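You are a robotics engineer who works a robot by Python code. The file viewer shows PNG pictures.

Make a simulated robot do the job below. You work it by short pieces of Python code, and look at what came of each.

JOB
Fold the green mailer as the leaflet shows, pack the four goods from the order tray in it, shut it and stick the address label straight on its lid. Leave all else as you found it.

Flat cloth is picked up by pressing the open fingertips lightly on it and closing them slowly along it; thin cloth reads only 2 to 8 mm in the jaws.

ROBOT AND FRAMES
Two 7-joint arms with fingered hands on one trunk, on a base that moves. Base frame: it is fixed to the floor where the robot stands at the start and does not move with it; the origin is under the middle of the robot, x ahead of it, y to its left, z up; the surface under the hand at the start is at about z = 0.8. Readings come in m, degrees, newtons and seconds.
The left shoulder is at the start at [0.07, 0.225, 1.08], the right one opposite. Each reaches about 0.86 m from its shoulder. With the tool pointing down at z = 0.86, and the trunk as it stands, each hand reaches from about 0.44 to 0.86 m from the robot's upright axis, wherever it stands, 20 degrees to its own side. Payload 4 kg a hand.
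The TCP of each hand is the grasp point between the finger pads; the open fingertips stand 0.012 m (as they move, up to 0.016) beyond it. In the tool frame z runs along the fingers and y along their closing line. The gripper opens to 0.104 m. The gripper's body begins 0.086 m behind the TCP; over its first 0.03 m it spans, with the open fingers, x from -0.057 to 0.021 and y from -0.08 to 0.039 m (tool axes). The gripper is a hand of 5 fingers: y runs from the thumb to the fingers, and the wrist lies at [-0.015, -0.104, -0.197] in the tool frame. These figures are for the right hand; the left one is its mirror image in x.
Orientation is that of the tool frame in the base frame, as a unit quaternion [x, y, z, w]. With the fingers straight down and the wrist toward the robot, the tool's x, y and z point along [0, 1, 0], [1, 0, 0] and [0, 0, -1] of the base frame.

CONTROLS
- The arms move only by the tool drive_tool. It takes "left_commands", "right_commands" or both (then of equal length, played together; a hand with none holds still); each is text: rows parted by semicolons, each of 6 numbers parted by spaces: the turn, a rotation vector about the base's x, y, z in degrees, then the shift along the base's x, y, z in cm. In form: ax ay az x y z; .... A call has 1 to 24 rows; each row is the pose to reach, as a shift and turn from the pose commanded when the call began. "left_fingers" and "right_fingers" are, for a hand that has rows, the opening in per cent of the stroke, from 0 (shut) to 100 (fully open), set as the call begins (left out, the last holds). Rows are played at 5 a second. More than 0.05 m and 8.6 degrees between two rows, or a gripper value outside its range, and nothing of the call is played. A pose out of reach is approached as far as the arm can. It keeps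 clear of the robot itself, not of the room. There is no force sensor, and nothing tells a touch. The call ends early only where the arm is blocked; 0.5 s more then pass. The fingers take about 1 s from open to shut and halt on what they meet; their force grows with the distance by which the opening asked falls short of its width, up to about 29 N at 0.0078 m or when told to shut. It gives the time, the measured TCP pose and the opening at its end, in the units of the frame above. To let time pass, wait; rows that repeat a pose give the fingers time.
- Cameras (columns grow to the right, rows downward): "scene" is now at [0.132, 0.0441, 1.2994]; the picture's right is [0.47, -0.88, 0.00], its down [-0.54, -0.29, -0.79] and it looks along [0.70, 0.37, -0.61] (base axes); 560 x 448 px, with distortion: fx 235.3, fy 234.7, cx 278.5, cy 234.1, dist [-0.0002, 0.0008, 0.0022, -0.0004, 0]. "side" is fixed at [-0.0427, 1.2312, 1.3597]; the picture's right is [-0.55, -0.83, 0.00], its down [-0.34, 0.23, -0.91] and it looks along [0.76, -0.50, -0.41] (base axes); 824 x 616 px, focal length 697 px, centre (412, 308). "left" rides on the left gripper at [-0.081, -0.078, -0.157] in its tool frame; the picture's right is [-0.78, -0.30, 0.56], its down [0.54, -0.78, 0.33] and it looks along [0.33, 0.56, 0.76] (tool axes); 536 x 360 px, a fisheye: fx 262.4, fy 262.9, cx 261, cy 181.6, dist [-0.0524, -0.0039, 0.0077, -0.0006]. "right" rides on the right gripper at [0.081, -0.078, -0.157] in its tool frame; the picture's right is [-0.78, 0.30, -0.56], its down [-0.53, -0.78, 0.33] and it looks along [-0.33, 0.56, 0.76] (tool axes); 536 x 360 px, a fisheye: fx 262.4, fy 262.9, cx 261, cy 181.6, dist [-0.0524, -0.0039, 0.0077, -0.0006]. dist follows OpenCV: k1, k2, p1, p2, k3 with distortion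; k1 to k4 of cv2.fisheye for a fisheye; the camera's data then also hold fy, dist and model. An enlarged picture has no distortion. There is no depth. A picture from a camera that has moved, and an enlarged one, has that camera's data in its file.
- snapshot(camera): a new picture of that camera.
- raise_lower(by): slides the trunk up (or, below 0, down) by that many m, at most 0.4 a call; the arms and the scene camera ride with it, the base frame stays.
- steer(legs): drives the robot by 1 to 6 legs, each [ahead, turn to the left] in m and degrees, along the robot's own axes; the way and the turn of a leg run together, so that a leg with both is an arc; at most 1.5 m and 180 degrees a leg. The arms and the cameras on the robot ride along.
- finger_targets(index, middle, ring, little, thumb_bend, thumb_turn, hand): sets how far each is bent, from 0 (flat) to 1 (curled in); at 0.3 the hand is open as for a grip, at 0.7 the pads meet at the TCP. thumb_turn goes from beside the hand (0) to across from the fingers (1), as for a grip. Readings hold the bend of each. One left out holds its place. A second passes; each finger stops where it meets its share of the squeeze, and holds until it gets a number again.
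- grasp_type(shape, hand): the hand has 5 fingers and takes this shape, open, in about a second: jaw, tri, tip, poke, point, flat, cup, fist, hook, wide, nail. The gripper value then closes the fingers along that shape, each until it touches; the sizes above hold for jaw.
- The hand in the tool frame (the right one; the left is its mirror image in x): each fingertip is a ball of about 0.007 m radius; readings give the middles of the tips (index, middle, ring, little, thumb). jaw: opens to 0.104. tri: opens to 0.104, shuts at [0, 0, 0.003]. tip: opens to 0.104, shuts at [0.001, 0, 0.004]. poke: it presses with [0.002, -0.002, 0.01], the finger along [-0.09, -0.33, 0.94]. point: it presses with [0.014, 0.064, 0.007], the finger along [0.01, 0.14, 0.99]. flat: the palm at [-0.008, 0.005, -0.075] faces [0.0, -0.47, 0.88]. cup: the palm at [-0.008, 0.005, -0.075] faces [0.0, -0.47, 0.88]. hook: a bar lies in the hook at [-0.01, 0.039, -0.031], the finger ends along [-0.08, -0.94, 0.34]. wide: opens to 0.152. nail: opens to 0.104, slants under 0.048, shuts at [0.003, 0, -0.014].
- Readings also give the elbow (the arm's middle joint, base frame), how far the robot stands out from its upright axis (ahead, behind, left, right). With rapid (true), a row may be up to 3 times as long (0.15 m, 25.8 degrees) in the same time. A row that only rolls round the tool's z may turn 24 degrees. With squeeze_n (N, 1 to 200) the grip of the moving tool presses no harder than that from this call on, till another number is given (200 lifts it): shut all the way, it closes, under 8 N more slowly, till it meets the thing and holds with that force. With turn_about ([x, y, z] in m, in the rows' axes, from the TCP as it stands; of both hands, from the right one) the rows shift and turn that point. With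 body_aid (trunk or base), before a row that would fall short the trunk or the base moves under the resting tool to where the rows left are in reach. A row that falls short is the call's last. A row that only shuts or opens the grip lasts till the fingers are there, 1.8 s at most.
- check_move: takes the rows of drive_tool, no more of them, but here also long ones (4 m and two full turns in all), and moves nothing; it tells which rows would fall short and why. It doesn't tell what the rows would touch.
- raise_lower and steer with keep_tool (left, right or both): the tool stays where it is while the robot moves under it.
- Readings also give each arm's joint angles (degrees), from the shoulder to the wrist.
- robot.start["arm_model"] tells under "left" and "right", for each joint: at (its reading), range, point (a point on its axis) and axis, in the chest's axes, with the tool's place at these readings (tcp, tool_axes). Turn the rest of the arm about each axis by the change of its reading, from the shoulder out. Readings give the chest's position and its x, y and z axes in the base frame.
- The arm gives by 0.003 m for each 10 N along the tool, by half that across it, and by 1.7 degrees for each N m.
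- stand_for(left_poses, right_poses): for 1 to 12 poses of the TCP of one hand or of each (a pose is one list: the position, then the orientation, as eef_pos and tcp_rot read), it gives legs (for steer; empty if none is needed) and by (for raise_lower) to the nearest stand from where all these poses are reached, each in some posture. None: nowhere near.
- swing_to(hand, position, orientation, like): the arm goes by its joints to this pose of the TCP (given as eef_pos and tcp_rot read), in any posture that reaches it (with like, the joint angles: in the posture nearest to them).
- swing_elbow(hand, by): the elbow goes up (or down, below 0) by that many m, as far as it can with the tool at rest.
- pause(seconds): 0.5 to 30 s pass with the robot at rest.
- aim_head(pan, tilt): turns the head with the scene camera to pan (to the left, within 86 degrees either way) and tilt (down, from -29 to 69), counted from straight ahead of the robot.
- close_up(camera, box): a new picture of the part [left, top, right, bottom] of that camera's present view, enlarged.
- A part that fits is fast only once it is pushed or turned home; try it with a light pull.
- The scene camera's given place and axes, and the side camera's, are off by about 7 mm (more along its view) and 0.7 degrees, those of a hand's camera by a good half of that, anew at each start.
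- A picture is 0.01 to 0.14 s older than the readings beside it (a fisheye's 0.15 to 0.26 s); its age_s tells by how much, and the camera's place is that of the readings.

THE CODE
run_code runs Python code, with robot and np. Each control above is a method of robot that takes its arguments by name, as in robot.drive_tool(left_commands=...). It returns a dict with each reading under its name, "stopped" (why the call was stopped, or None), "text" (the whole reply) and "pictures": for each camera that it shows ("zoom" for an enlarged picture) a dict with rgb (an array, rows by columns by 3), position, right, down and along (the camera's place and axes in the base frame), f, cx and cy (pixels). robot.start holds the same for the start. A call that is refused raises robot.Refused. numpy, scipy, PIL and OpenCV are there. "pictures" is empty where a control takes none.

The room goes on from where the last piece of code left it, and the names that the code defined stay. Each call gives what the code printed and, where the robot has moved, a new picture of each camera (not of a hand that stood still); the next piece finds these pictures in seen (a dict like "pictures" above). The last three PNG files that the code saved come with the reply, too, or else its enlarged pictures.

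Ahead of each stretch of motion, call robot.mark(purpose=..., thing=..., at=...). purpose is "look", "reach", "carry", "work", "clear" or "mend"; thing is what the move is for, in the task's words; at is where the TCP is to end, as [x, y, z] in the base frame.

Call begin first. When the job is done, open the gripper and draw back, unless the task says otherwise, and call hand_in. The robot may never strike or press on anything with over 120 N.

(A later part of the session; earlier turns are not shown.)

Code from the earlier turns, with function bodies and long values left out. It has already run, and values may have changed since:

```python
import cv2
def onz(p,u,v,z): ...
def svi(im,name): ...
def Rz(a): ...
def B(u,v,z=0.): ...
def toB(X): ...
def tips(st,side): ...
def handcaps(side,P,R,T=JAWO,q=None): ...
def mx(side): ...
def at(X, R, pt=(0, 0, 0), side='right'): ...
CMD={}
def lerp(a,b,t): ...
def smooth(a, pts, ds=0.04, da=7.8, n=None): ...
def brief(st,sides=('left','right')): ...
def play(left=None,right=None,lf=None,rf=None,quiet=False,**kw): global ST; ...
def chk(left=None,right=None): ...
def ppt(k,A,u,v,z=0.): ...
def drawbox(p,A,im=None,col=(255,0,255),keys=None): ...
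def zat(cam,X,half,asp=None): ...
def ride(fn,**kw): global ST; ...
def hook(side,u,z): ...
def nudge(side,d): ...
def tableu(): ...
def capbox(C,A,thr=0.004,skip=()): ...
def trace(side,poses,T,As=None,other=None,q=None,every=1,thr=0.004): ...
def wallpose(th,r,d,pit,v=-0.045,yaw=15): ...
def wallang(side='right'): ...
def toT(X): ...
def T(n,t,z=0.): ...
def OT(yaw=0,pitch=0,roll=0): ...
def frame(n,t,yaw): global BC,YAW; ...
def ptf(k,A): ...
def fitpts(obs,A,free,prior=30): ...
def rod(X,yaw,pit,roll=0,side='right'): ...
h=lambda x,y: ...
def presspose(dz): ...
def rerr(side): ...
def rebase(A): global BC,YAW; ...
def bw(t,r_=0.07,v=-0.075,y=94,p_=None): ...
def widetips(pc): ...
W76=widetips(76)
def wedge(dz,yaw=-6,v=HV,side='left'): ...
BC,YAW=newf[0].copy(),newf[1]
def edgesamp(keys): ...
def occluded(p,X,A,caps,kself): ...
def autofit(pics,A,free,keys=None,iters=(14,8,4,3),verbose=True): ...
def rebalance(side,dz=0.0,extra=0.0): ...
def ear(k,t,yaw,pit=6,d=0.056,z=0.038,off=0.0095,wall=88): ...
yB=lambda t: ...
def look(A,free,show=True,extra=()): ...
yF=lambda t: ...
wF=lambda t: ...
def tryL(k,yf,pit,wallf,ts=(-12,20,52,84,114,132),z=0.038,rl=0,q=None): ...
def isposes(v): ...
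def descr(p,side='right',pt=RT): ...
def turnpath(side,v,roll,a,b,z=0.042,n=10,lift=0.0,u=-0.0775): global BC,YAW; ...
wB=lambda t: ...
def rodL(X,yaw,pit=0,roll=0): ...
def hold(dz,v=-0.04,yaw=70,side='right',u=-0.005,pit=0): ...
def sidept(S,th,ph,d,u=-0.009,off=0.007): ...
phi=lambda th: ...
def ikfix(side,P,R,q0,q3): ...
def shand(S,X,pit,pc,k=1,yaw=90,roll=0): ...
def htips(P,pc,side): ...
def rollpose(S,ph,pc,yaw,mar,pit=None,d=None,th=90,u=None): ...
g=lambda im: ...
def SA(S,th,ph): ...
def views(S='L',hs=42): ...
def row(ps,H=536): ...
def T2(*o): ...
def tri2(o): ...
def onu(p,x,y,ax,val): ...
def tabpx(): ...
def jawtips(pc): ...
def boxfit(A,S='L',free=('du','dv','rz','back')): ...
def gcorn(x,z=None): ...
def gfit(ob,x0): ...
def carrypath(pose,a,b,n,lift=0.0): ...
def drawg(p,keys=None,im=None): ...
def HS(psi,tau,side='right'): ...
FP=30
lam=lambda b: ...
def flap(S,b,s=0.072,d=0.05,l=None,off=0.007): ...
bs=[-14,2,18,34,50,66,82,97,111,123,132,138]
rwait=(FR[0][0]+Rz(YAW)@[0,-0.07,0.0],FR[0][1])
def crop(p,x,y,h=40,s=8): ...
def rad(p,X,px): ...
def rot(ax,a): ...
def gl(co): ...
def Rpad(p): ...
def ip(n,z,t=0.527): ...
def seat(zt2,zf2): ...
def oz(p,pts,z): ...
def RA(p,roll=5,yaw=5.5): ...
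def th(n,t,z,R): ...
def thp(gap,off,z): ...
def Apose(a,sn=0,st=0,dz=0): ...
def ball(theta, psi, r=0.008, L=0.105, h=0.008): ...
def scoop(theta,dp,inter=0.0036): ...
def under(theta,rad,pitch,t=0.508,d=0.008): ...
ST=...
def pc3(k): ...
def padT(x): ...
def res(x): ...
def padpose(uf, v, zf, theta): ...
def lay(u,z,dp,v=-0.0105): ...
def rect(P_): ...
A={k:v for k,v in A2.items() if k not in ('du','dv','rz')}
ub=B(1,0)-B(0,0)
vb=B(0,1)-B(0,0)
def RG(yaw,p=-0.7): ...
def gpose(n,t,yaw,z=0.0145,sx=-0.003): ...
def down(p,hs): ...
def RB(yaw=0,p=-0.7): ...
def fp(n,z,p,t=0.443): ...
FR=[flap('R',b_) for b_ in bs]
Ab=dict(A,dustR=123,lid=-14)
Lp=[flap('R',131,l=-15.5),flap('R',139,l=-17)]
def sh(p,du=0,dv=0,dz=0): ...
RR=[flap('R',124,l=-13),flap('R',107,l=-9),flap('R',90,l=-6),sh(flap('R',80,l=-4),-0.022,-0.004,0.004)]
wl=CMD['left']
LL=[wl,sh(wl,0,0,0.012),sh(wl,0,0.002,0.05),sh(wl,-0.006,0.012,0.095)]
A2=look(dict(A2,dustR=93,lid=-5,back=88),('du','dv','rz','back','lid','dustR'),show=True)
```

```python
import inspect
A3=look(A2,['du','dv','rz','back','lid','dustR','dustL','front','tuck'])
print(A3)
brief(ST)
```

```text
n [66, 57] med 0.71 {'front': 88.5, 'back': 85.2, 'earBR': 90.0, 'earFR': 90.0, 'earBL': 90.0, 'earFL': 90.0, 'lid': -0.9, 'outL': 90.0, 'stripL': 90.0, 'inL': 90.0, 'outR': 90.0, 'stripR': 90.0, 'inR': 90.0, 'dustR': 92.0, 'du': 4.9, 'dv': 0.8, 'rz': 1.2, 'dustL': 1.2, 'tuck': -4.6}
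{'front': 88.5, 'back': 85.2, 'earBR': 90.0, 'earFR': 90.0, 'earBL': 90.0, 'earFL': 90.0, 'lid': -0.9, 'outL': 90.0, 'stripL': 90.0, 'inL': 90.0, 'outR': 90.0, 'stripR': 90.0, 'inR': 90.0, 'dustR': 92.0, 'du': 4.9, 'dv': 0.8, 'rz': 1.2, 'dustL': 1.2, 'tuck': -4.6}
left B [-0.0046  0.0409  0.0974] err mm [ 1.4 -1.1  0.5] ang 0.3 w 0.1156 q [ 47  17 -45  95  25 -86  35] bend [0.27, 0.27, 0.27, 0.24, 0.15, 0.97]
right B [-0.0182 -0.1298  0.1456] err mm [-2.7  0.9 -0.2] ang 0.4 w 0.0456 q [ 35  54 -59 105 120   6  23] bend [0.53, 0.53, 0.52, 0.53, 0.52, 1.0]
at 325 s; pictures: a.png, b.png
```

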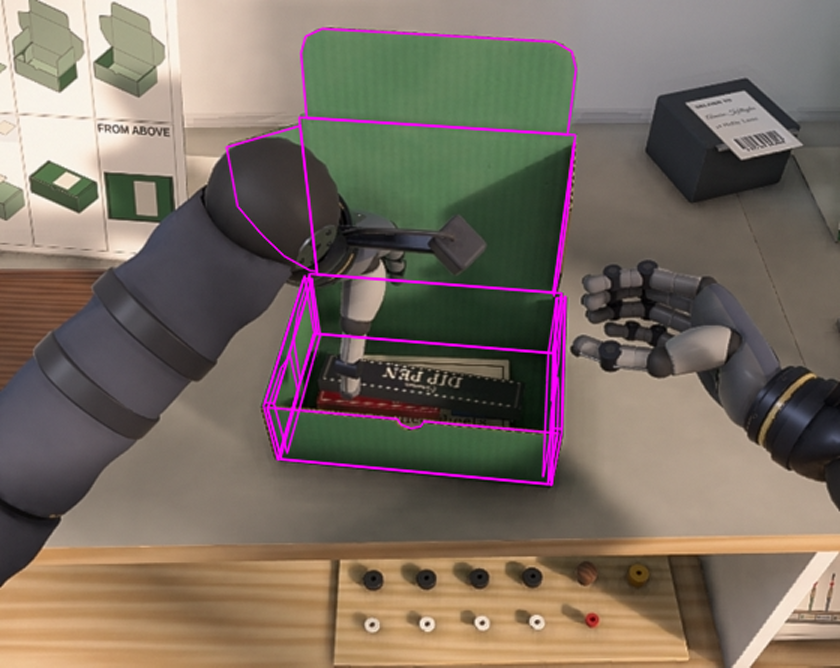

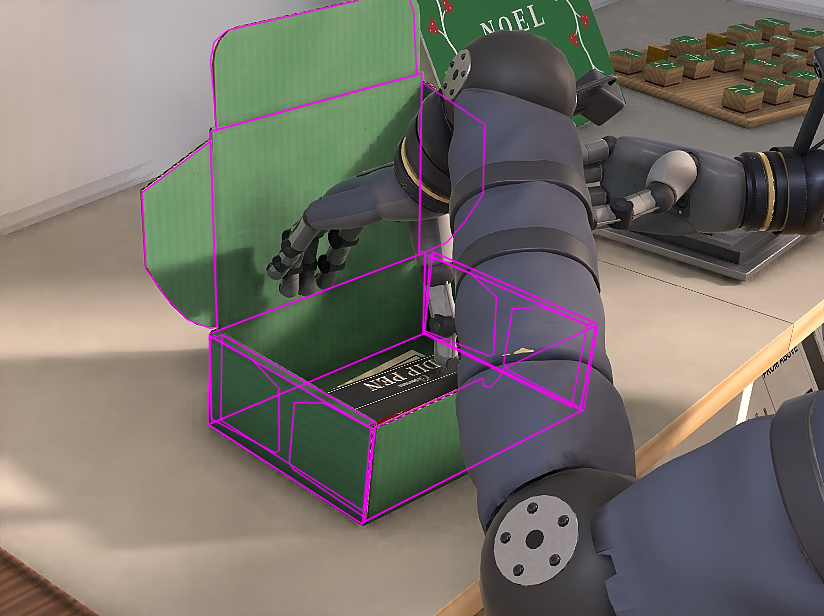

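```python
A3=look(A3,['du','dv','rz','back','lid','dustR','dustL','tuck'],show=False) 
A3['front']=90.0
A3=look(A3,['du','dv','rz','back','lid','dustR','dustL','tuck'],show=False) 
rebase(A3)
A={k:v for k,v in A3.items() if k not in('du','dv','rz')}
ub=B(1,0,0)-B(0,0,0); vb=B(0,1,0)-B(0,0,0)
print(A, ub, vb)
for b in [-14,2,34,66,97,123,138]:
    p=flap('L',b); print(b, toB(p[0]).round(4), (Rz(-YAW)@p[1]).round(2).tolist())
w=wedge(-0.007,6,-0.02,'right'); print(toB(w[0]))
tp=w[0]+ (W76@w[1].T)
print(np.array([toB(x) for x in tp]).round(4))
print(toB(rwait[0]), toB(CMD['left'][0]), toB(CMD['right'][0]))
print((Rz(-YAW)@CMD['right'][1]).round(2), (Rz(-YAW)@CMD['left'][1]).round(2))
for k,(u,v) in {'hingeL_bot':(0.150,0.1085),'hingeL_top':(0.301,0.1085)}.items(): print(k,toB(ppt('lid',A,u,v)).round(4))
```

```text
n [66, 57] med 0.7 {'front': 88.5, 'back': 85.1, 'earBR': 90.0, 'earFR': 90.0, 'earBL': 90.0, 'earFL': 90.0, 'lid': -0.7, 'outL': 90.0, 'stripL': 90.0, 'inL': 90.0, 'outR': 90.0, 'stripR': 90.0, 'inR': 90.0, 'dustR': 92.0, 'du': 4.9, 'dv': 0.8, 'rz': 1.2, 'dustL': 1.2, 'tuck': -5.1}
n [66, 55] med 0.67 {'front': 90.0, 'back': 84.5, 'earBR': 90.0, 'earFR': 90.0, 'earBL': 90.0, 'earFL': 90.0, 'lid': -0.4, 'outL': 90.0, 'stripL': 90.0, 'inL': 90.0, 'outR': 90.0, 'stripR': 90.0, 'inR': 90.0, 'dustR': 91.9, 'du': 3.9, 'dv': 0.8, 'rz': 1.3, 'dustL': 1.4, 'tuck': -4.5}
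centre n,t [0.1432 0.0037] yaw -7.4
{'front': 90.0, 'back': 84.5, 'earBR': 90.0, 'earFR': 90.0, 'earBL': 90.0, 'earFL': 90.0, 'lid': -0.4, 'outL': 90.0, 'stripL': 90.0, 'inL': 90.0, 'outR': 90.0, 'stripR': 90.0, 'inR': 90.0, 'dustR': 91.9, 'dustL': 1.4, 'tuck': -4.5} [0.9989 0.0471 0.    ] [-0.0471  0.9989  0.    ]
-14 [0.0753 0.1632 0.1358] [[0.02, 0.99, -0.14], [0.12, -0.14, -0.98], [-0.99, 0.0, -0.12]]
2 [0.0605 0.1668 0.1373] [[0.02, 0.99, -0.13], [0.12, -0.13, -0.98], [-0.99, 0.0, -0.12]]
34 [0.0175 0.1605 0.1343] [[0.01, 1.0, -0.05], [0.12, -0.05, -0.99], [-0.99, 0.0, -0.12]]
66 [-0.0023  0.1401  0.1326] [[-0.0, 1.0, 0.02], [0.12, 0.02, -0.99], [-0.99, 0.0, -0.12]]
97 [-0.0002  0.1087  0.1397] [[-0.03, 0.98, 0.21], [0.12, 0.21, -0.97], [-0.99, 0.0, -0.12]]
123 [0.0221 0.0812 0.1474] [[-0.05, 0.93, 0.38], [0.11, 0.38, -0.92], [-0.99, 0.0, -0.12]]
138 [0.0395 0.067  0.1475] [[-0.06, 0.88, 0.47], [0.11, 0.47, -0.88], [-0.99, 0.0, -0.12]]
[ 0.     -0.02    0.0019]
[[ 0.0634 -0.0073  0.0012]
 [ 0.0654 -0.0243  0.    ]
 [ 0.0673 -0.0411  0.0035]
 [ 0.0654 -0.0568  0.0224]
 [-0.0652 -0.0269  0.0022]]
[ 0.0691 -0.2364  0.1358] [-0.009   0.0414  0.0969] [-0.0224 -0.1311  0.1458]
[[ 0.02  0.99  0.12]
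 [ 0.12 -0.12  0.98]
 [ 0.99  0.   -0.12]] [[ 0.09  1.    0.  ]
 [ 1.   -0.09  0.  ]
 [ 0.    0.   -1.  ]]
hingeL_bot [-0.5223 -0.3958 -0.7322]
hingeL_top [-0.5069 -0.3965 -0.5832]
at 325 s; pictures: 1207_zoom.png, 1209_zoom.png, 1211_zoom.png
```

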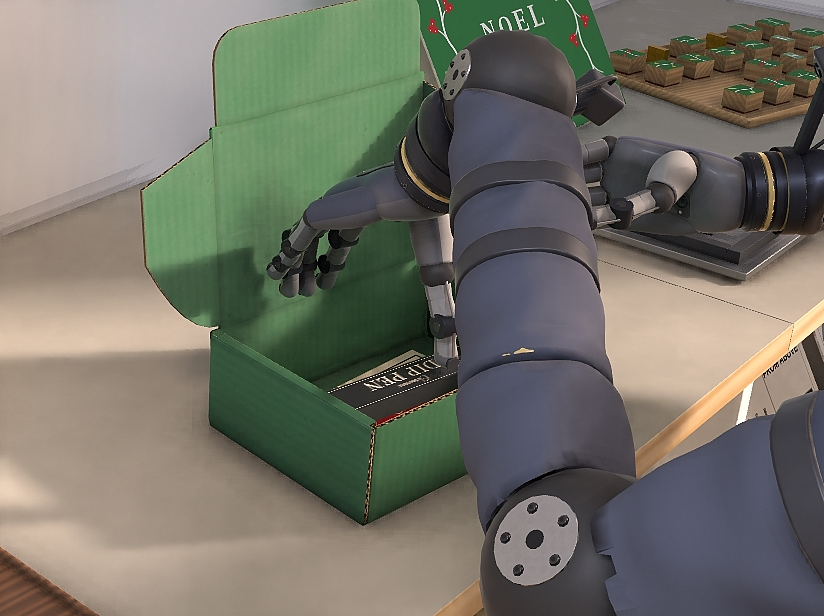

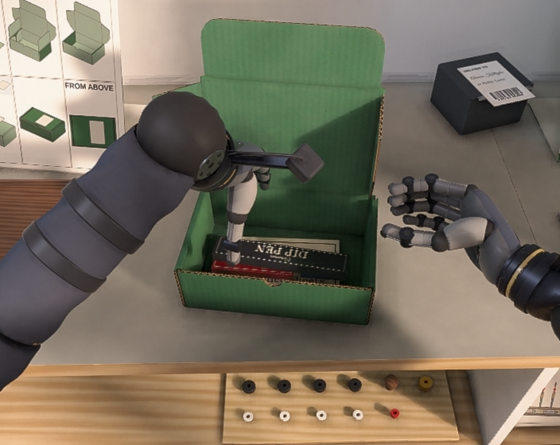

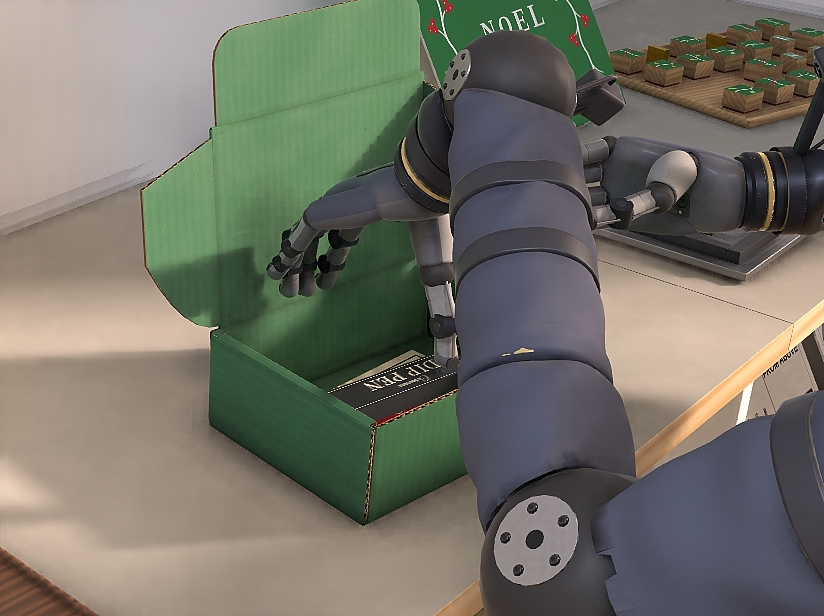

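```python
L0=CMD['left']; R0_=CMD['right']
Lend=sh(flap('L',-14),0.011,0,0)
def mixR(a,b,s,X): return (X,lerp(a,b,s)[1])
Lp=smooth(L0,[mixR(L0,Lend,0.35,B(-0.005,0.12,0.118)),mixR(L0,Lend,0.7,B(0.025,0.195,0.134)),mixR(L0,Lend,0.92,B(0.08,0.208,0.136)),Lend],n=15)
wR=wedge(0.012,6,-0.02,'right')
Rp=smooth(R0_,[mixR(R0_,wR,0.25,B(-0.06,-0.115,0.146)),mixR(R0_,wR,0.6,B(-0.062,-0.045,0.135)),mixR(R0_,wR,0.9,B(-0.012,-0.022,0.105)),(B(0,-0.02,0.075),wR[1]),wR],n=15)
for l,r in zip(Lp,Rp): print(toB(l[0]).round(3),toB(r[0]).round(3))
print('left'); trace('left',Lp,widetips(50),A,other=None)
print('right'); trace('right',Rp,W76,A,other=None)
chk(Lp,Rp)
```

```text
[-0.008  0.057  0.101] [-0.034 -0.126  0.146]
[-0.007  0.072  0.105] [-0.044 -0.121  0.146]
[-0.006  0.087  0.109] [-0.052 -0.113  0.145]
[-0.005  0.102  0.113] [-0.057 -0.103  0.144]
[-0.002  0.117  0.117] [-0.06  -0.09   0.142]
[0.001 0.132 0.12 ] [-0.061 -0.076  0.14 ]
[0.006 0.146 0.124] [-0.06  -0.062  0.137]
[0.011 0.161 0.127] [-0.055 -0.051  0.133]
[0.018 0.174 0.13 ] [-0.048 -0.041  0.127]
[0.027 0.186 0.132] [-0.038 -0.034  0.121]
[0.038 0.195 0.134] [-0.026 -0.029  0.113]
[0.052 0.201 0.135] [-0.014 -0.024  0.102]
[0.068 0.202 0.136] [-0.004 -0.021  0.084]
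[0.081 0.191 0.136] [-0.    -0.02   0.053]
[0.086 0.163 0.136] [ 0.    -0.02   0.021]
left
0 [ 46  19 -40  96  30 -83  33]   {}
1 [ 44  22 -36  95  36 -81  31]   {}
2 [ 42  24 -32  94  42 -78  29]   {}
3 [ 41  25 -28  93  48 -76  26]   {}
4 [ 40  26 -24  90  54 -74  23]   {}
5 [ 39  27 -20  86  61 -73  19]   {}
6 [ 39  27 -17  82  67 -73  15]   {}
7 [ 40  26 -14  76  72 -74  11]   {}
8 [ 41  26 -11  70  77 -75   7]   {}
9 [ 43  24  -8  62  81 -76   3]   {}
10 [ 47  23  -6  53  85 -77  -2]   {}
11 [ 52  21  -5  40  88 -79  -7]   {}
12 [ 62  19  -4  18  90 -81 -17]   {}
13 [ 66  17  -2   7  91 -80 -21] E0.5  {}
14 [ 65  14   0   7  93 -79 -21] E0.6  {}
right
0 [ 51  58 -78 109 135  12  12]   {}
1 [ 65  60 -94 113 149  17   1]   {}
2 [  77   58 -106  116  161   21   -9]   {}
3 [  97   51 -127  117  161   27   -1]   {}
4 [ 111   39 -144  118  161   32   10]   {}
5 [ 111   36 -144  117  161   31    8] E0.4  {}
6 [ 111   33 -144  114  161   29    7] E0.8  {}
7 [ 111   30 -144  111  161   26    5] E1.1  {}
8 [ 111   27 -144  107  161   21    4] E1.4  {}
9 [ 111   24 -144  101  161   16    3] E1.7  {}
10 [ 110   21 -144   95  161    9    3] E1.9  {}
11 [ 109   17 -144   88  161    2    1] E2.2  {}
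12 [ 114    1 -142   90   68  -38  109]   {}
13 [ 110   -2 -144   86   67  -39  108]   {'front': ('thb', 0.5)}
14 [ 105   -3 -144   83   63  -39  110]   {'front': ('thb', 0.7), 'back': ('f2b', 1.8)}
left hand would fall short: row 14, 15 (row 14: the arm is stretched; short by 0.012 m and 4.0 degrees; the last pose is in reach with the trunk moved by -0.05 m; with body_aid the robot looks for a place from which the rows are in reach)
right hand would fall short: row 6, 7, 8, 9, 10, 11, 12, 13, 14, 15 (row 6: joint 3, 5 at its end (1 is at the shoulder); short by 0.006 m and 3.0 degrees; another posture of the arm reaches the last pose; with body_aid the robot looks for a place from which the rows are in reach)
left fingertips at the last pose, as now bent (base frame): [[0.728, 0.688, 0.945], [0.728, 0.689, 0.928], [0.729, 0.695, 0.911], [0.727, 0.716, 0.899], [0.599, 0.703, 0.939]]
right fingertips at the last pose, as now bent (base frame): [[0.614, 0.519, 0.82], [0.616, 0.502, 0.82], [0.62, 0.485, 0.823], [0.624, 0.471, 0.837], [0.556, 0.504, 0.821]]
at 325 s; pictures: scene, side
```

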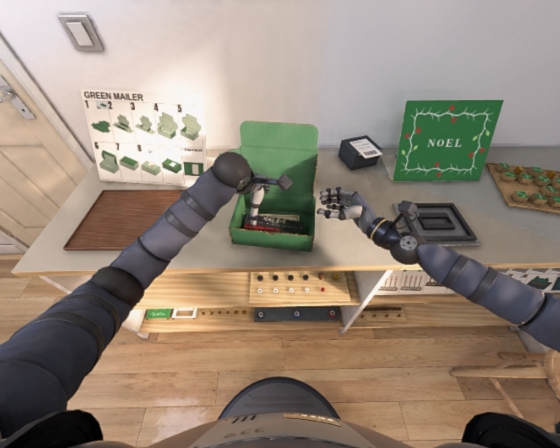

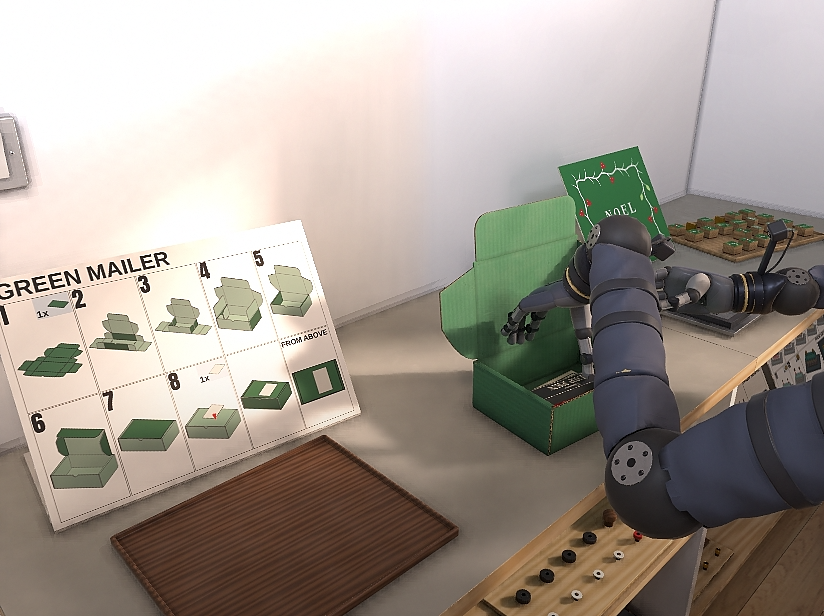

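```python
def flap2(S,b,l=None,psi=None,s=0.072,d=0.05,off=0.007):
    side='left' if S=='L' else 'right'; sg=1 if S=='L' else -1
    p=flap(S,b,l=l,s=s,d=d,off=off)
    if psi is None: return p
    Rb=Rz(-YAW)@p[1]; tp=mx(widetips(FP)[1],side) if 'mx' in globals() else None
    X=p[0]+p[1]@tp
    return at(X,HS(psi,7,side),widetips(FP)[1],side)
print(np.abs(HS(7,7,'right')-CMD['right'][1]).max(), np.abs(HS(-6,90,'right')-wR[1]).max())
print(flap('L',34), flap2('L',34,psi=-3))
for psi in (0,3,6):
    Lend=sh(flap2('L',-14,psi=psi),0.011,0,0)
    print(psi,toB(Lend[0]))
    Lp=smooth(L0,[mixR(L0,Lend,0.35,B(-0.005,0.12,0.118)),mixR(L0,Lend,0.7,B(0.025,0.195,0.134)),mixR(L0,Lend,0.92,B(0.08,0.208,0.136)),Lend],n=15)
    trace('left',Lp,widetips(50),A,every=7)
for ps in (-8,-15,-22):
    Rp=smooth(R0_,[(B(-0.052,-0.128,0.146),HS(ps,12)),(B(-0.062,-0.09,0.142),HS(ps,35)),(B(-0.055,-0.04,0.13),HS((ps-6)/2,62)),(B(-0.01,-0.022,0.105),HS(-6,85)),(B(0,-0.02,0.075),wR[1]),wR],n=17)
    print(ps); trace('right',Rp,W76,A,every=2); chk(None,Rp)
```

```text
0.9085749920699715 1.1496026368612475
Traceback (most recent call last):
  File "code232", line 10, in <module>
    print(flap('L',34), flap2('L',34,psi=-3))
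                        ~~~~~^^^^^^^^^^^^^^^
  File "code232", line 6, in flap2
    Rb=Rz(-YAW)@p[1]; tp=mx(widetips(FP)[1],side) if 'mx' in globals() else None
                         ~~^^^^^^^^^^^^^^^^^^^^^^
TypeError: mx() takes 1 positional argument but 2 were given
at 325 s; pictures: none, as the robot has not moved
```

```python
import dis
for a in [(0,0),(7,7),(90,0),(0,7),(0,45),(20,0)]:
    print(a,(Rz(-YAW)@HS(*a)).round(2).tolist())
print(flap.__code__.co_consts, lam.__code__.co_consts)
dis.dis(flap)
```

```text
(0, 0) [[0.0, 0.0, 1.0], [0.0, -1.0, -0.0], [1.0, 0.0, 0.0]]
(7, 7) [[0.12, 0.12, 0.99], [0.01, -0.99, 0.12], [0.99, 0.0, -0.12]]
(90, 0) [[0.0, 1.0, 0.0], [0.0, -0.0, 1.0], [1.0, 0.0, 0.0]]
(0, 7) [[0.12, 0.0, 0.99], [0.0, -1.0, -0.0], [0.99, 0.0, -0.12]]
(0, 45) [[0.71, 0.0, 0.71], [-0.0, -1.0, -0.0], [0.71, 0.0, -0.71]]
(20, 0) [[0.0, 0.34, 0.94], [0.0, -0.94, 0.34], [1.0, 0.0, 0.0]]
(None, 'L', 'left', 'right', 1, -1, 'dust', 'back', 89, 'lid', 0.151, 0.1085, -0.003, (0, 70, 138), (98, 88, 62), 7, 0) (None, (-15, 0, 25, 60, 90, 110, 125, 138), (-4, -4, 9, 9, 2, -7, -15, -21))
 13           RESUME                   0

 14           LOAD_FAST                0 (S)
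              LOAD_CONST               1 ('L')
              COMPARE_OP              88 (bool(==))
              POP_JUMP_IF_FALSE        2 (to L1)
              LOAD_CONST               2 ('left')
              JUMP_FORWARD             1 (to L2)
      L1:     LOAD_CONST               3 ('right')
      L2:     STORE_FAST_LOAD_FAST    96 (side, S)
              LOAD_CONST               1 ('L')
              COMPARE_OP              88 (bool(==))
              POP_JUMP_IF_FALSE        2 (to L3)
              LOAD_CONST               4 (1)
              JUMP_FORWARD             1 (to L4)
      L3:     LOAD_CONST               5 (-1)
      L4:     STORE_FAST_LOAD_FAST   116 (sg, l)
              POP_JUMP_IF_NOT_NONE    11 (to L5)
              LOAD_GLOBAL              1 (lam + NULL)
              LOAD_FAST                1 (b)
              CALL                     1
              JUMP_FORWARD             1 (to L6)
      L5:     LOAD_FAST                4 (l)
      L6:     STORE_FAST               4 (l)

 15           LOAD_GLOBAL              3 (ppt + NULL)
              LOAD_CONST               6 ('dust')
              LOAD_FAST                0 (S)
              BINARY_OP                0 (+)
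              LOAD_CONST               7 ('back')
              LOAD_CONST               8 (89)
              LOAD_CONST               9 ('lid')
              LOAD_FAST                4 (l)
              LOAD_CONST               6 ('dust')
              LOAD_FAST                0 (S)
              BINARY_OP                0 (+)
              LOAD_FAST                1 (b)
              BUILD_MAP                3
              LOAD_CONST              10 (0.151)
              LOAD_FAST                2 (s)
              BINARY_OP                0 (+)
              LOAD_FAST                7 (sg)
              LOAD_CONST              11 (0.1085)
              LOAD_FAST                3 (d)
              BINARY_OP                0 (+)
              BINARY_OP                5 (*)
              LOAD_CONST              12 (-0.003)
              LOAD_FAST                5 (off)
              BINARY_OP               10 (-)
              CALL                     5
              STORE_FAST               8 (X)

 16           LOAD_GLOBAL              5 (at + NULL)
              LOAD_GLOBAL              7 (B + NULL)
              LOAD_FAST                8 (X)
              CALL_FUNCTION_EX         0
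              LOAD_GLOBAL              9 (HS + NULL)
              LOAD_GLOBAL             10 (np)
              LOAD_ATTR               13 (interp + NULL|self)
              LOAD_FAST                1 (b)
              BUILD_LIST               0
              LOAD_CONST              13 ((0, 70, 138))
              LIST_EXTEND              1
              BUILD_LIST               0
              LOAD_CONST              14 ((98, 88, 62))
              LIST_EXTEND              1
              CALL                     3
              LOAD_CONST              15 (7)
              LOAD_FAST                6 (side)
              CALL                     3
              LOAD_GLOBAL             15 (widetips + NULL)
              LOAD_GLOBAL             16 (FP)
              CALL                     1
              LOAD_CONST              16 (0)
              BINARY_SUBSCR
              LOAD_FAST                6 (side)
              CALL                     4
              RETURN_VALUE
at 325 s; pictures: none, as the robot has not moved
```

```python
def flap2(S,b,l=None,psi=None,s=0.072,d=0.05,off=0.007,bk=89):
    side='left' if S=='L' else 'right'; sg=1 if S=='L' else -1
    l=lam(b) if l is None else l
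    X=ppt('dust'+S,{'back':bk,'lid':l,'dust'+S:b},0.151+s,sg*(0.1085+d),-0.003-off)
    psi=np.interp(b,[0,70,138],[88,86,62]) if psi is None else psi
    return at(B(*X),HS(psi,7,side),widetips(FP)[0],side)
print(np.abs(HS(83,7,'right')-CMD['right'][1]).max(), np.abs(HS(96,90,'right')-wR[1]).max())
for psi in (90,87,84):
    Lend=sh(flap2('L',-14,psi=psi),0.011,0,0)
    print(psi,toB(Lend[0]))
    Lp=smooth(L0,[mixR(L0,Lend,0.35,B(-0.005,0.12,0.118)),mixR(L0,Lend,0.7,B(0.025,0.195,0.134)),mixR(L0,Lend,0.92,B(0.08,0.208,0.136)),Lend],n=15)
    trace('left',Lp,widetips(50),A,every=7)
for ps in (98,105,112):
    Rp=smooth(R0_,[(B(-0.052,-0.128,0.146),HS(ps,12)),(B(-0.062,-0.09,0.142),HS(ps,35)),(B(-0.055,-0.04,0.13),HS((ps+96)/2,62)),(B(-0.01,-0.022,0.105),HS(96,85)),(B(0,-0.02,0.075),wR[1]),wR],n=17)
    print(ps); trace('right',Rp,W76,A,every=2); chk(None,Rp)
```

```text
0.002149750192554256 1.1102230246251565e-16
90 [0.0854 0.1591 0.1358]
0 [ 45  19 -40  96  29 -83  34]   {}
7 [ 37  27 -13  81  70 -70  16]   {}
14 [ 50  14   1  35  93 -71  -7]   {}
87 [0.0852 0.1575 0.1358]
0 [ 45  20 -40  96  29 -83  34]   {}
7 [ 36  27 -13  82  68 -68  17]   {}
14 [ 46  14   2  42  93 -67  -3]   {}
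84 [0.0851 0.1559 0.1358]
0 [ 45  20 -40  96  29 -83  34]   {}
7 [ 35  27 -13  84  67 -67  19]   {}
14 [ 43  14   2  48  92 -64   1]   {}
98
0 [ 30  53 -51 104 121  -5  19]   {}
2 [ 41  56 -61 105 114 -11  26]   {}
4 [ 45  54 -60 109  69 -23  66]   {}
6 [ 48  48 -60 112  53 -39  76]   {}
8 [ 54  41 -63 112  45 -55  79]   {}
10 [ 61  33 -68 108  41 -67  78]   {}
12 [ 66  25 -73 100  39 -76  75]   {}
14 [ 69  17 -78  89  35 -80  71]   {'front': ('thb', 3.8)}
16 [ 64  15 -82  83  30 -74  72]   {'front': ('thb', 0.7), 'back': ('f2b', 1.8)}
every row is in reach
right fingertips at the last pose, as now bent (base frame): [[0.614, 0.519, 0.82], [0.616, 0.502, 0.82], [0.62, 0.485, 0.823], [0.624, 0.471, 0.837], [0.556, 0.504, 0.821]]
105
0 [ 29  51 -49 103 122  -7  17]   {}
2 [ 32  51 -47  99 124 -23  12]   {}
4 [ 45  53 -60 102 105 -24  30]   {}
6 [ 51  50 -63 107  72 -32  58]   {}
8 [ 56  44 -65 110  54 -48  71]   {}
10 [ 62  35 -69 108  45 -62  75]   {}
12 [ 67  27 -74 101  41 -73  75]   {}
14 [ 70  18 -80  90  37 -79  72]   {}
16 [ 65  15 -84  83  31 -74  73]   {'front': ('thb', 0.7), 'back': ('f2b', 1.8)}
every row is in reach
right fingertips at the last pose, as now bent (base frame): [[0.614, 0.519, 0.82], [0.616, 0.502, 0.82], [0.62, 0.485, 0.823], [0.624, 0.471, 0.837], [0.556, 0.504, 0.821]]
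112
0 [ 28  50 -47 102 123  -9  15]   {}
2 [ 31  48 -43  95 127 -28   8]   {'dustR': ('f0b', 1.7)}
4 [ 40  49 -50  95 119 -36  12]   {}
6 [ 50  49 -61 101  94 -34  35]   {}
8 [ 56  45 -64 106  66 -44  58]   {}
10 [ 61  37 -68 107  50 -58  69]   {}
12 [ 66  28 -73 101  42 -71  73]   {}
14 [ 70  18 -79  90  37 -80  72]   {}
16 [ 65  15 -83  83  31 -74  73]   {'front': ('thb', 0.7), 'back': ('f2b', 1.8)}
every row is in reach
right fingertips at the last pose, as now bent (base frame): [[0.614, 0.519, 0.82], [0.616, 0.502, 0.82], [0.62, 0.485, 0.823], [0.624, 0.471, 0.837], [0.556, 0.504, 0.821]]
at 325 s; pictures: scene, side
```

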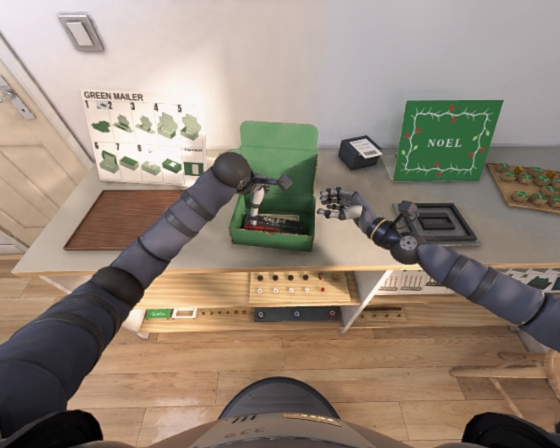

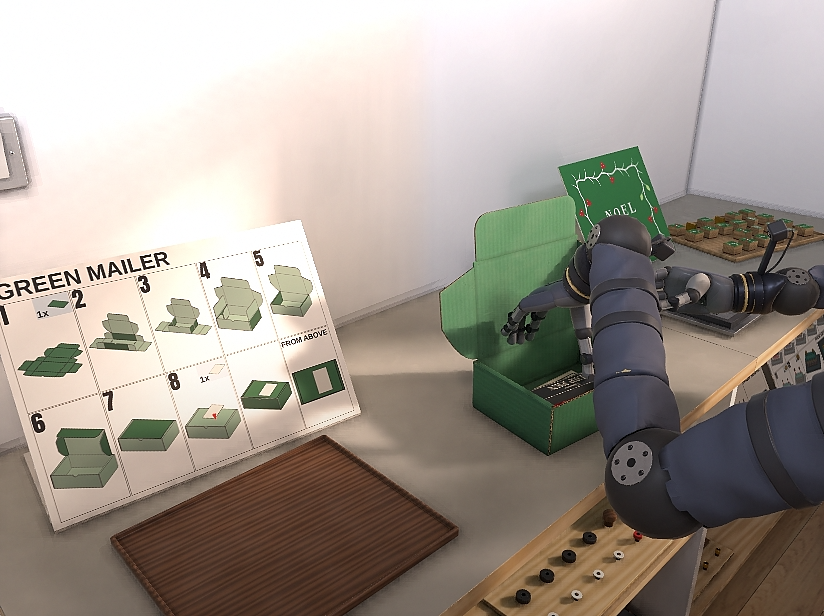

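```python
wR=wedge(0.022,3,-0.02,'right')
Lend=sh(flap2('L',-14,psi=87),0.011,0,0)
Lp=smooth(L0,[mixR(L0,Lend,0.35,B(-0.005,0.12,0.118)),mixR(L0,Lend,0.7,B(0.025,0.195,0.134)),mixR(L0,Lend,0.92,B(0.08,0.204,0.136)),Lend],n=17)
ps=104
Rp=smooth(R0_,[(B(-0.052,-0.128,0.146),HS(ps,12)),(B(-0.062,-0.09,0.142),HS(ps,35)),(B(-0.055,-0.04,0.13),HS(99,62)),(B(-0.008,-0.022,0.108),HS(94,85)),(B(0,-0.02,0.078),wR[1]),wR],n=17)
trace('right',Rp,widetips(70),A,every=1)
chk(Lp,Rp)
robot.mark(purpose='reach',thing='left dust flap of the green mailer',at=[float(x) for x in Lend[0]])
r=play(Lp,Rp,lf=30,rf=70)
```

```text
0 [ 29  51 -49 103 122  -7  17]   {}
1 [ 29  51 -46 101 124 -16  13]   {}
2 [ 32  51 -48 100 123 -22  13]   {}
3 [ 39  53 -54 101 116 -23  20]   {}
4 [ 46  54 -61 103 102 -22  33]   {}
5 [ 49  53 -63 106  83 -26  50]   {}
6 [ 51  50 -63 108  69 -32  61]   {}
7 [ 53  47 -63 110  60 -40  68]   {}
8 [ 55  44 -64 110  52 -48  73]   {}
9 [ 58  40 -66 110  47 -56  76]   {}
10 [ 61  36 -68 108  44 -63  77]   {}
11 [ 64  31 -71 105  42 -69  77]   {}
12 [ 67  27 -73 101  40 -74  77]   {}
13 [ 69  22 -76  96  38 -78  76]   {}
14 [ 70  18 -79  90  37 -81  75]   {}
15 [ 69  16 -81  86  34 -80  75]   {}
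16 [ 66  15 -83  83  31 -77  76]   {}
every row is in reach
left fingertips at the last pose, as now bent (base frame): [[0.727, 0.695, 0.945], [0.727, 0.696, 0.928], [0.726, 0.702, 0.911], [0.72, 0.722, 0.899], [0.598, 0.684, 0.939]]
right fingertips at the last pose, as now bent (base frame): [[0.615, 0.517, 0.83], [0.615, 0.5, 0.83], [0.619, 0.484, 0.833], [0.622, 0.469, 0.847], [0.556, 0.505, 0.831]]
left B [0.086  0.156  0.1363] err mm [ 0.8 -1.5  0.5] ang 0.3 w 0.0455 q [ 46  14   0  42  94 -66  -3] bend [0.52, 0.53, 0.52, 0.52, 0.52, 1.0]
right B [ 0.0001 -0.019   0.0303] err mm [ 0.1  1.  -0.6] ang 0.4 w 0.1049 q [ 65  15 -82  84  31 -77  75] bend [0.3, 0.3, 0.3, 0.3, 0.28, 0.97]
at 330 s; pictures: scene, right, left, side
```

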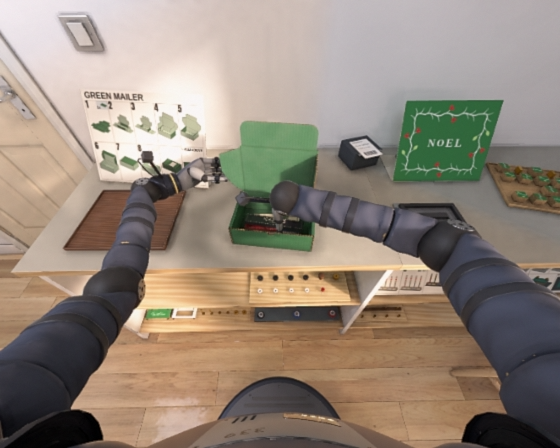

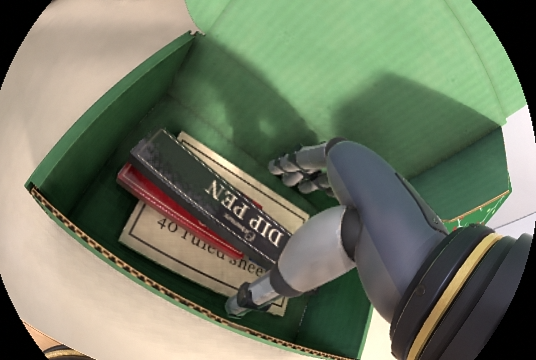

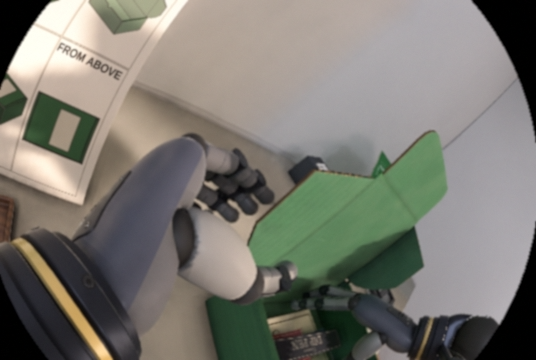

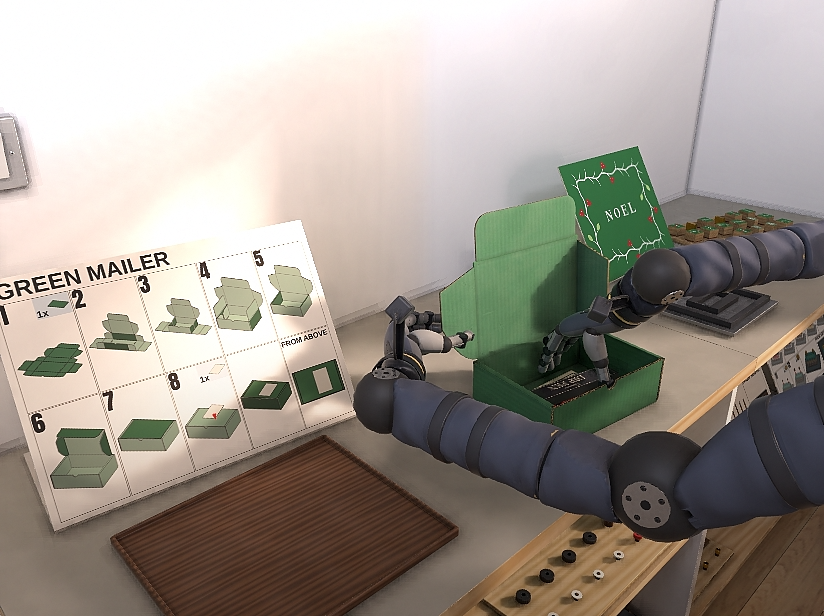

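```python
A4=look(dict(A,du=0,dv=0,rz=0),['du','dv','rz','back','lid','dustR','dustL','tuck'],show=False)
pr=seen['right']
im=g(pr['rgb']) if callable(g) else pr['rgb']
for nm,(u,v) in {'pad far left':(181,130),'pad near left':(119,241),'pad near right':(283,315),'pad far mid':(260,182)}.items():
    print(nm,toB(onz(pr,u,v,0.803+0.006)).round(4))
print(np.array([toB(x) for x in tips(ST,'right')]).round(4))
print(np.array([toB(x) for x in tips(ST,'left')]).round(4))
print(ppt('dustL',A4,0.151+0.072,0.1085+0.0635,0))
svi(cv2.resize(im,None,fx=2,fy=2,interpolation=cv2.INTER_CUBIC),'a.png')
```

```text
n [57, 69] med 0.45 {'front': 90.0, 'back': 86.3, 'earBR': 90.0, 'earFR': 90.0, 'earBL': 90.0, 'earFL': 90.0, 'lid': -3.2, 'outL': 90.0, 'stripL': 90.0, 'inL': 90.0, 'outR': 90.0, 'stripR': 90.0, 'inR': 90.0, 'dustR': 93.4, 'dustL': 1.2, 'tuck': -4.0, 'du': -0.2, 'dv': -0.4, 'rz': -1.7}
pad far left [0.0477 0.0714 0.006 ]
pad near left [-0.0569  0.0625  0.006 ]
pad near right [-0.0456 -0.0836  0.006 ]
pad far mid [ 0.0541 -0.0132  0.006 ]
[[ 0.0604 -0.0098  0.0273]
 [ 0.0613 -0.0267  0.0261]
 [ 0.0612 -0.0439  0.0293]
 [ 0.0604 -0.0591  0.0498]
 [-0.0606 -0.022   0.0298]]
[[0.1155 0.1529 0.1408]
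 [0.1165 0.1548 0.1246]
 [0.1164 0.1608 0.1097]
 [0.118  0.1741 0.0956]
 [0.0551 0.1509 0.1357]]
[0.0918 0.1682 0.143 ]
at 330 s; pictures: a.png
```

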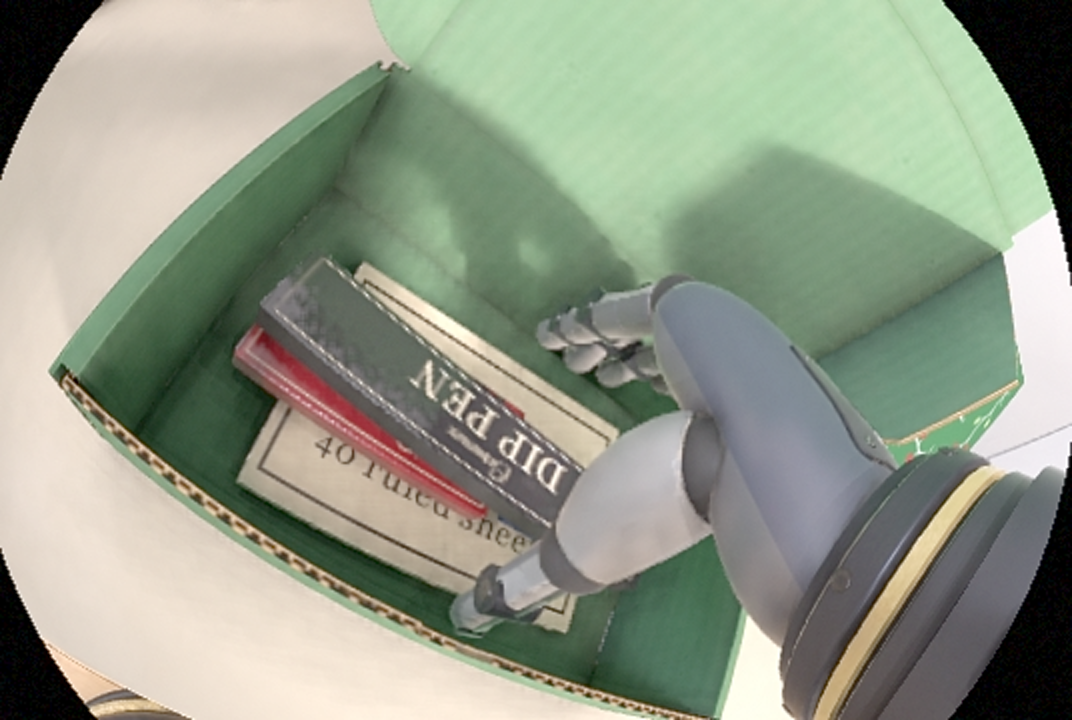

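```python
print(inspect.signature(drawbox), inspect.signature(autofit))
pz=zat('side',B(0,0,0.09),150); ps_=zat('scene',B(0,0,0.09),95)
a1=drawbox(pz,dict(A,du=0,dv=0,rz=0)); a2=drawbox(pz,A4)
svi(np.hstack([a1,a2]),'a.png')
b1=drawbox(ps_,dict(A,du=0,dv=0,rz=0)); b2=drawbox(ps_,A4)
svi(cv2.resize(np.hstack([b1,b2]),None,fx=1.5,fy=1.5,interpolation=cv2.INTER_CUBIC),'b.png')
for nm,(u,v) in {'front-left top outer':(52/2,370/2),'back-left top':(385/2,62/2),'notch':(505/2,668/2),'front top mid':(300/2,555/2)}.items():
    print(nm,toB(onz(pr,u,v,0.803+0.075)).round(4))
```

```text
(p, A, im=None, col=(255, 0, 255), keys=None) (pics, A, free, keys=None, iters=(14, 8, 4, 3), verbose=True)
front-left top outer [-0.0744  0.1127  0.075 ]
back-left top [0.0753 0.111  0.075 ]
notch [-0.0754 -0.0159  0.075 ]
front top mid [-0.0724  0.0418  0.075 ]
at 330 s; pictures: a.png, b.png
```

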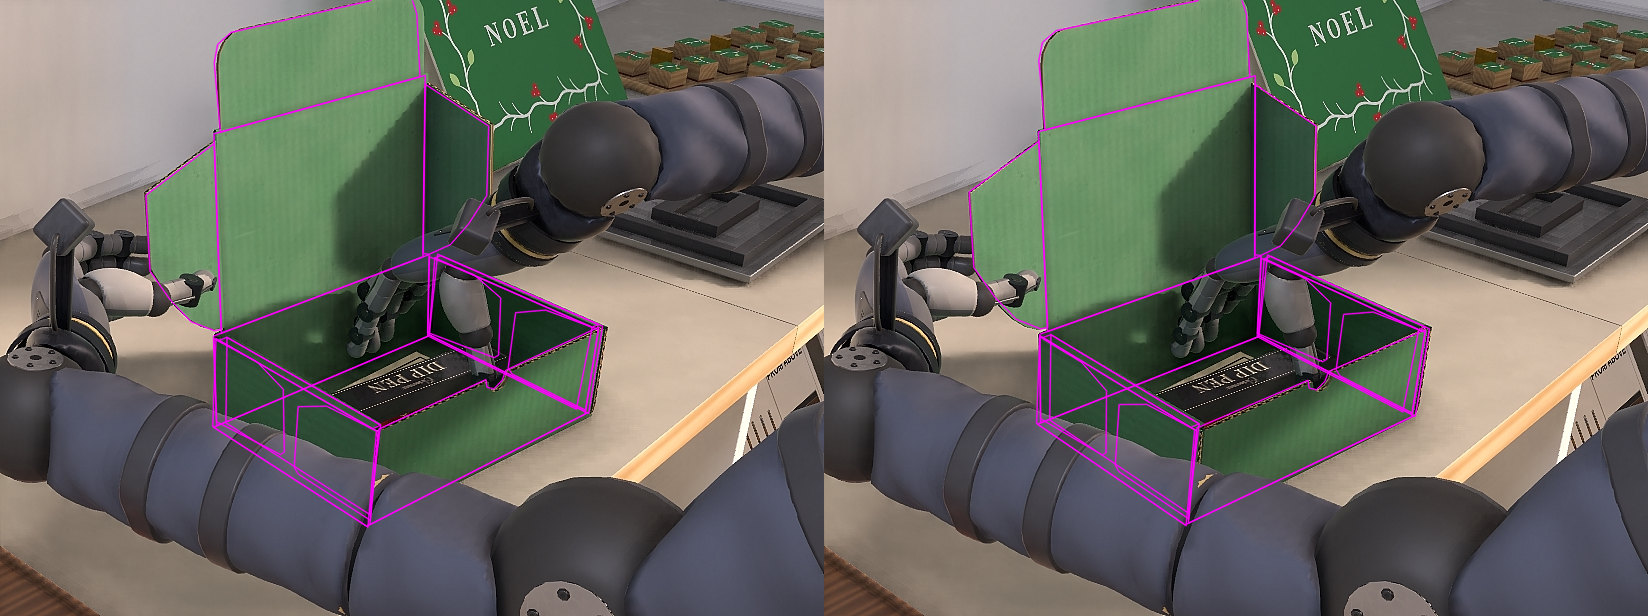

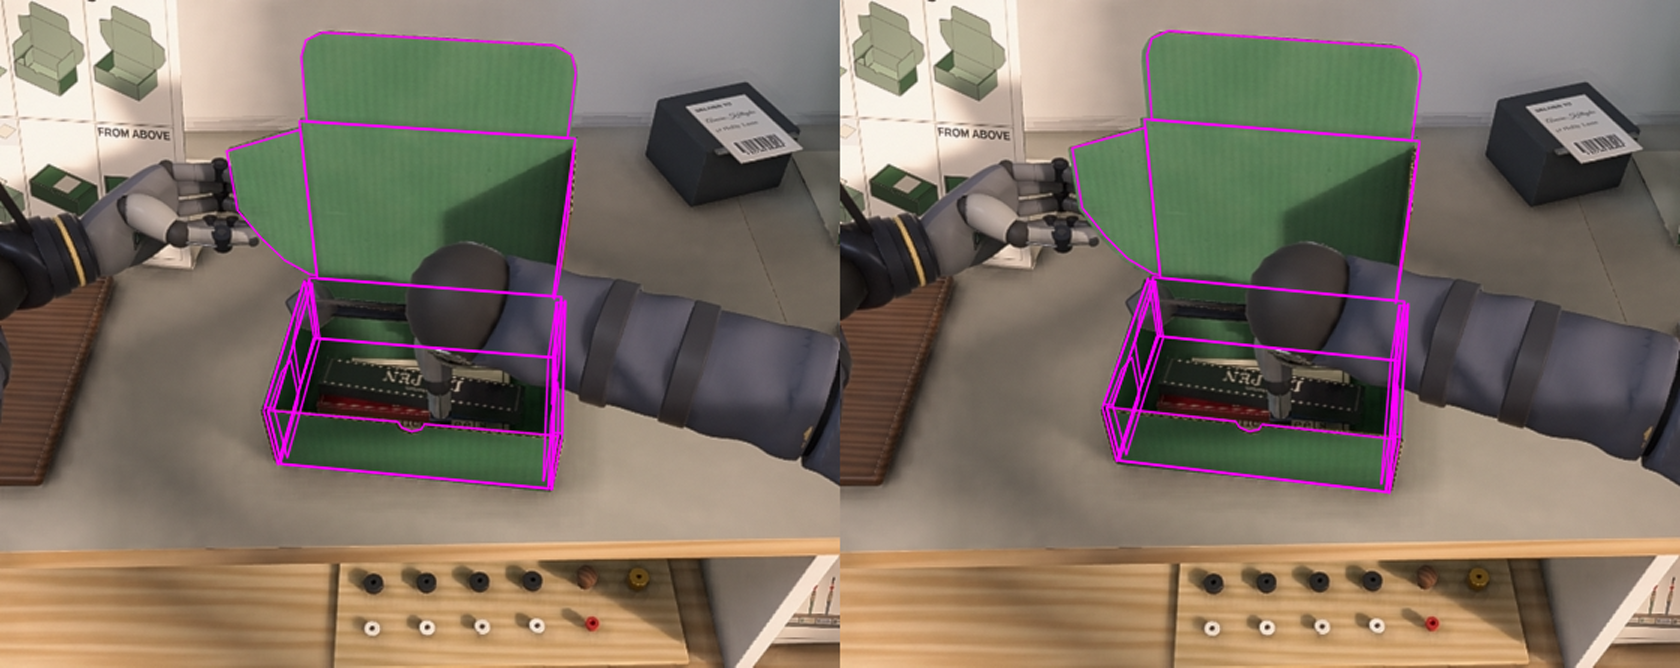

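```python
wH=wedge(-0.007,2,-0.02,'right')
Rp=[wedge(0.015,2.5,-0.02,'right'),wedge(0.004,2,-0.02,'right'),wH]
L1=CMD['left']; f2=flap2('L',2)
Lp=[lerp(L1,flap2('L',-14),0.3),lerp(L1,flap2('L',-14),0.6),flap2('L',-14)]+[flap2('L',b) for b in bs[1:10]]
Rp=Rp+[wH]*(len(Lp)-3)
oc=handcaps('right',wH[0],wH[1],W76)
trace('left',Lp,widetips(30),[dict(A,back=89,lid=lam(b),dustL=max(b,1)) for b in [-14]*3+bs[1:10]],other=oc)
chk(Lp,Rp)
```

```text
0 [ 45  15   0  43  94 -67  -2]  (0.141, 'thb', 'cam') {}
1 [ 45  15   0  44  94 -67  -2]  (0.139, 'thb', 'cam') {}
2 [ 44  15   0  45  94 -68  -1]  (0.135, 'thb', 'cam') {}
3 [ 40  16   1  52  94 -68   2]  (0.126, 'thb', 'cam') {'dustL': ('f0b', -1.0)}
4 [ 34  17   2  61  94 -67   6]  (0.107, 'thb', 'cam') {'dustL': ('f1b', -1.8)}
5 [ 30  17   2  68  94 -66   8]  (0.093, 'thb', 'cam') {'dustL': ('f1b', -2.1)}
6 [ 27  17   2  72  93 -65  10]  (0.081, 'thb', 'cam') {'dustL': ('f1b', -1.3)}
7 [ 25  17   2  76  92 -63  12]  (0.069, 'thb', 'cam') {'dustL': ('f0b', -1.0)}
8 [ 21  15   2  83  87 -57  17]  (0.055, 'thb', 'cam') {'dustL': ('f0b', -1.0)}
9 [ 18  12   1  89  80 -51  23]  (0.047, 'thb', 'cam') {'dustL': ('f0b', -1.0)}
10 [ 17   9   0  92  72 -46  29]  (0.042, 'thb', 'cam') {'dustL': ('f0b', -1.0)}
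11 [ 17   6  -1  93  63 -43  33]  (0.038, 'tha', 'cam') {'dustL': ('f1b', -1.8)}
every row is in reach
left fingertips at the last pose, as now bent (base frame): [[0.632, 0.618, 0.956], [0.631, 0.62, 0.939], [0.629, 0.626, 0.923], [0.626, 0.639, 0.91], [0.576, 0.594, 0.95]]
right fingertips at the last pose, as now bent (base frame): [[0.645, 0.519, 0.803], [0.646, 0.502, 0.801], [0.647, 0.485, 0.805], [0.647, 0.47, 0.825], [0.525, 0.503, 0.804]]
at 330 s; pictures: scene, side
```

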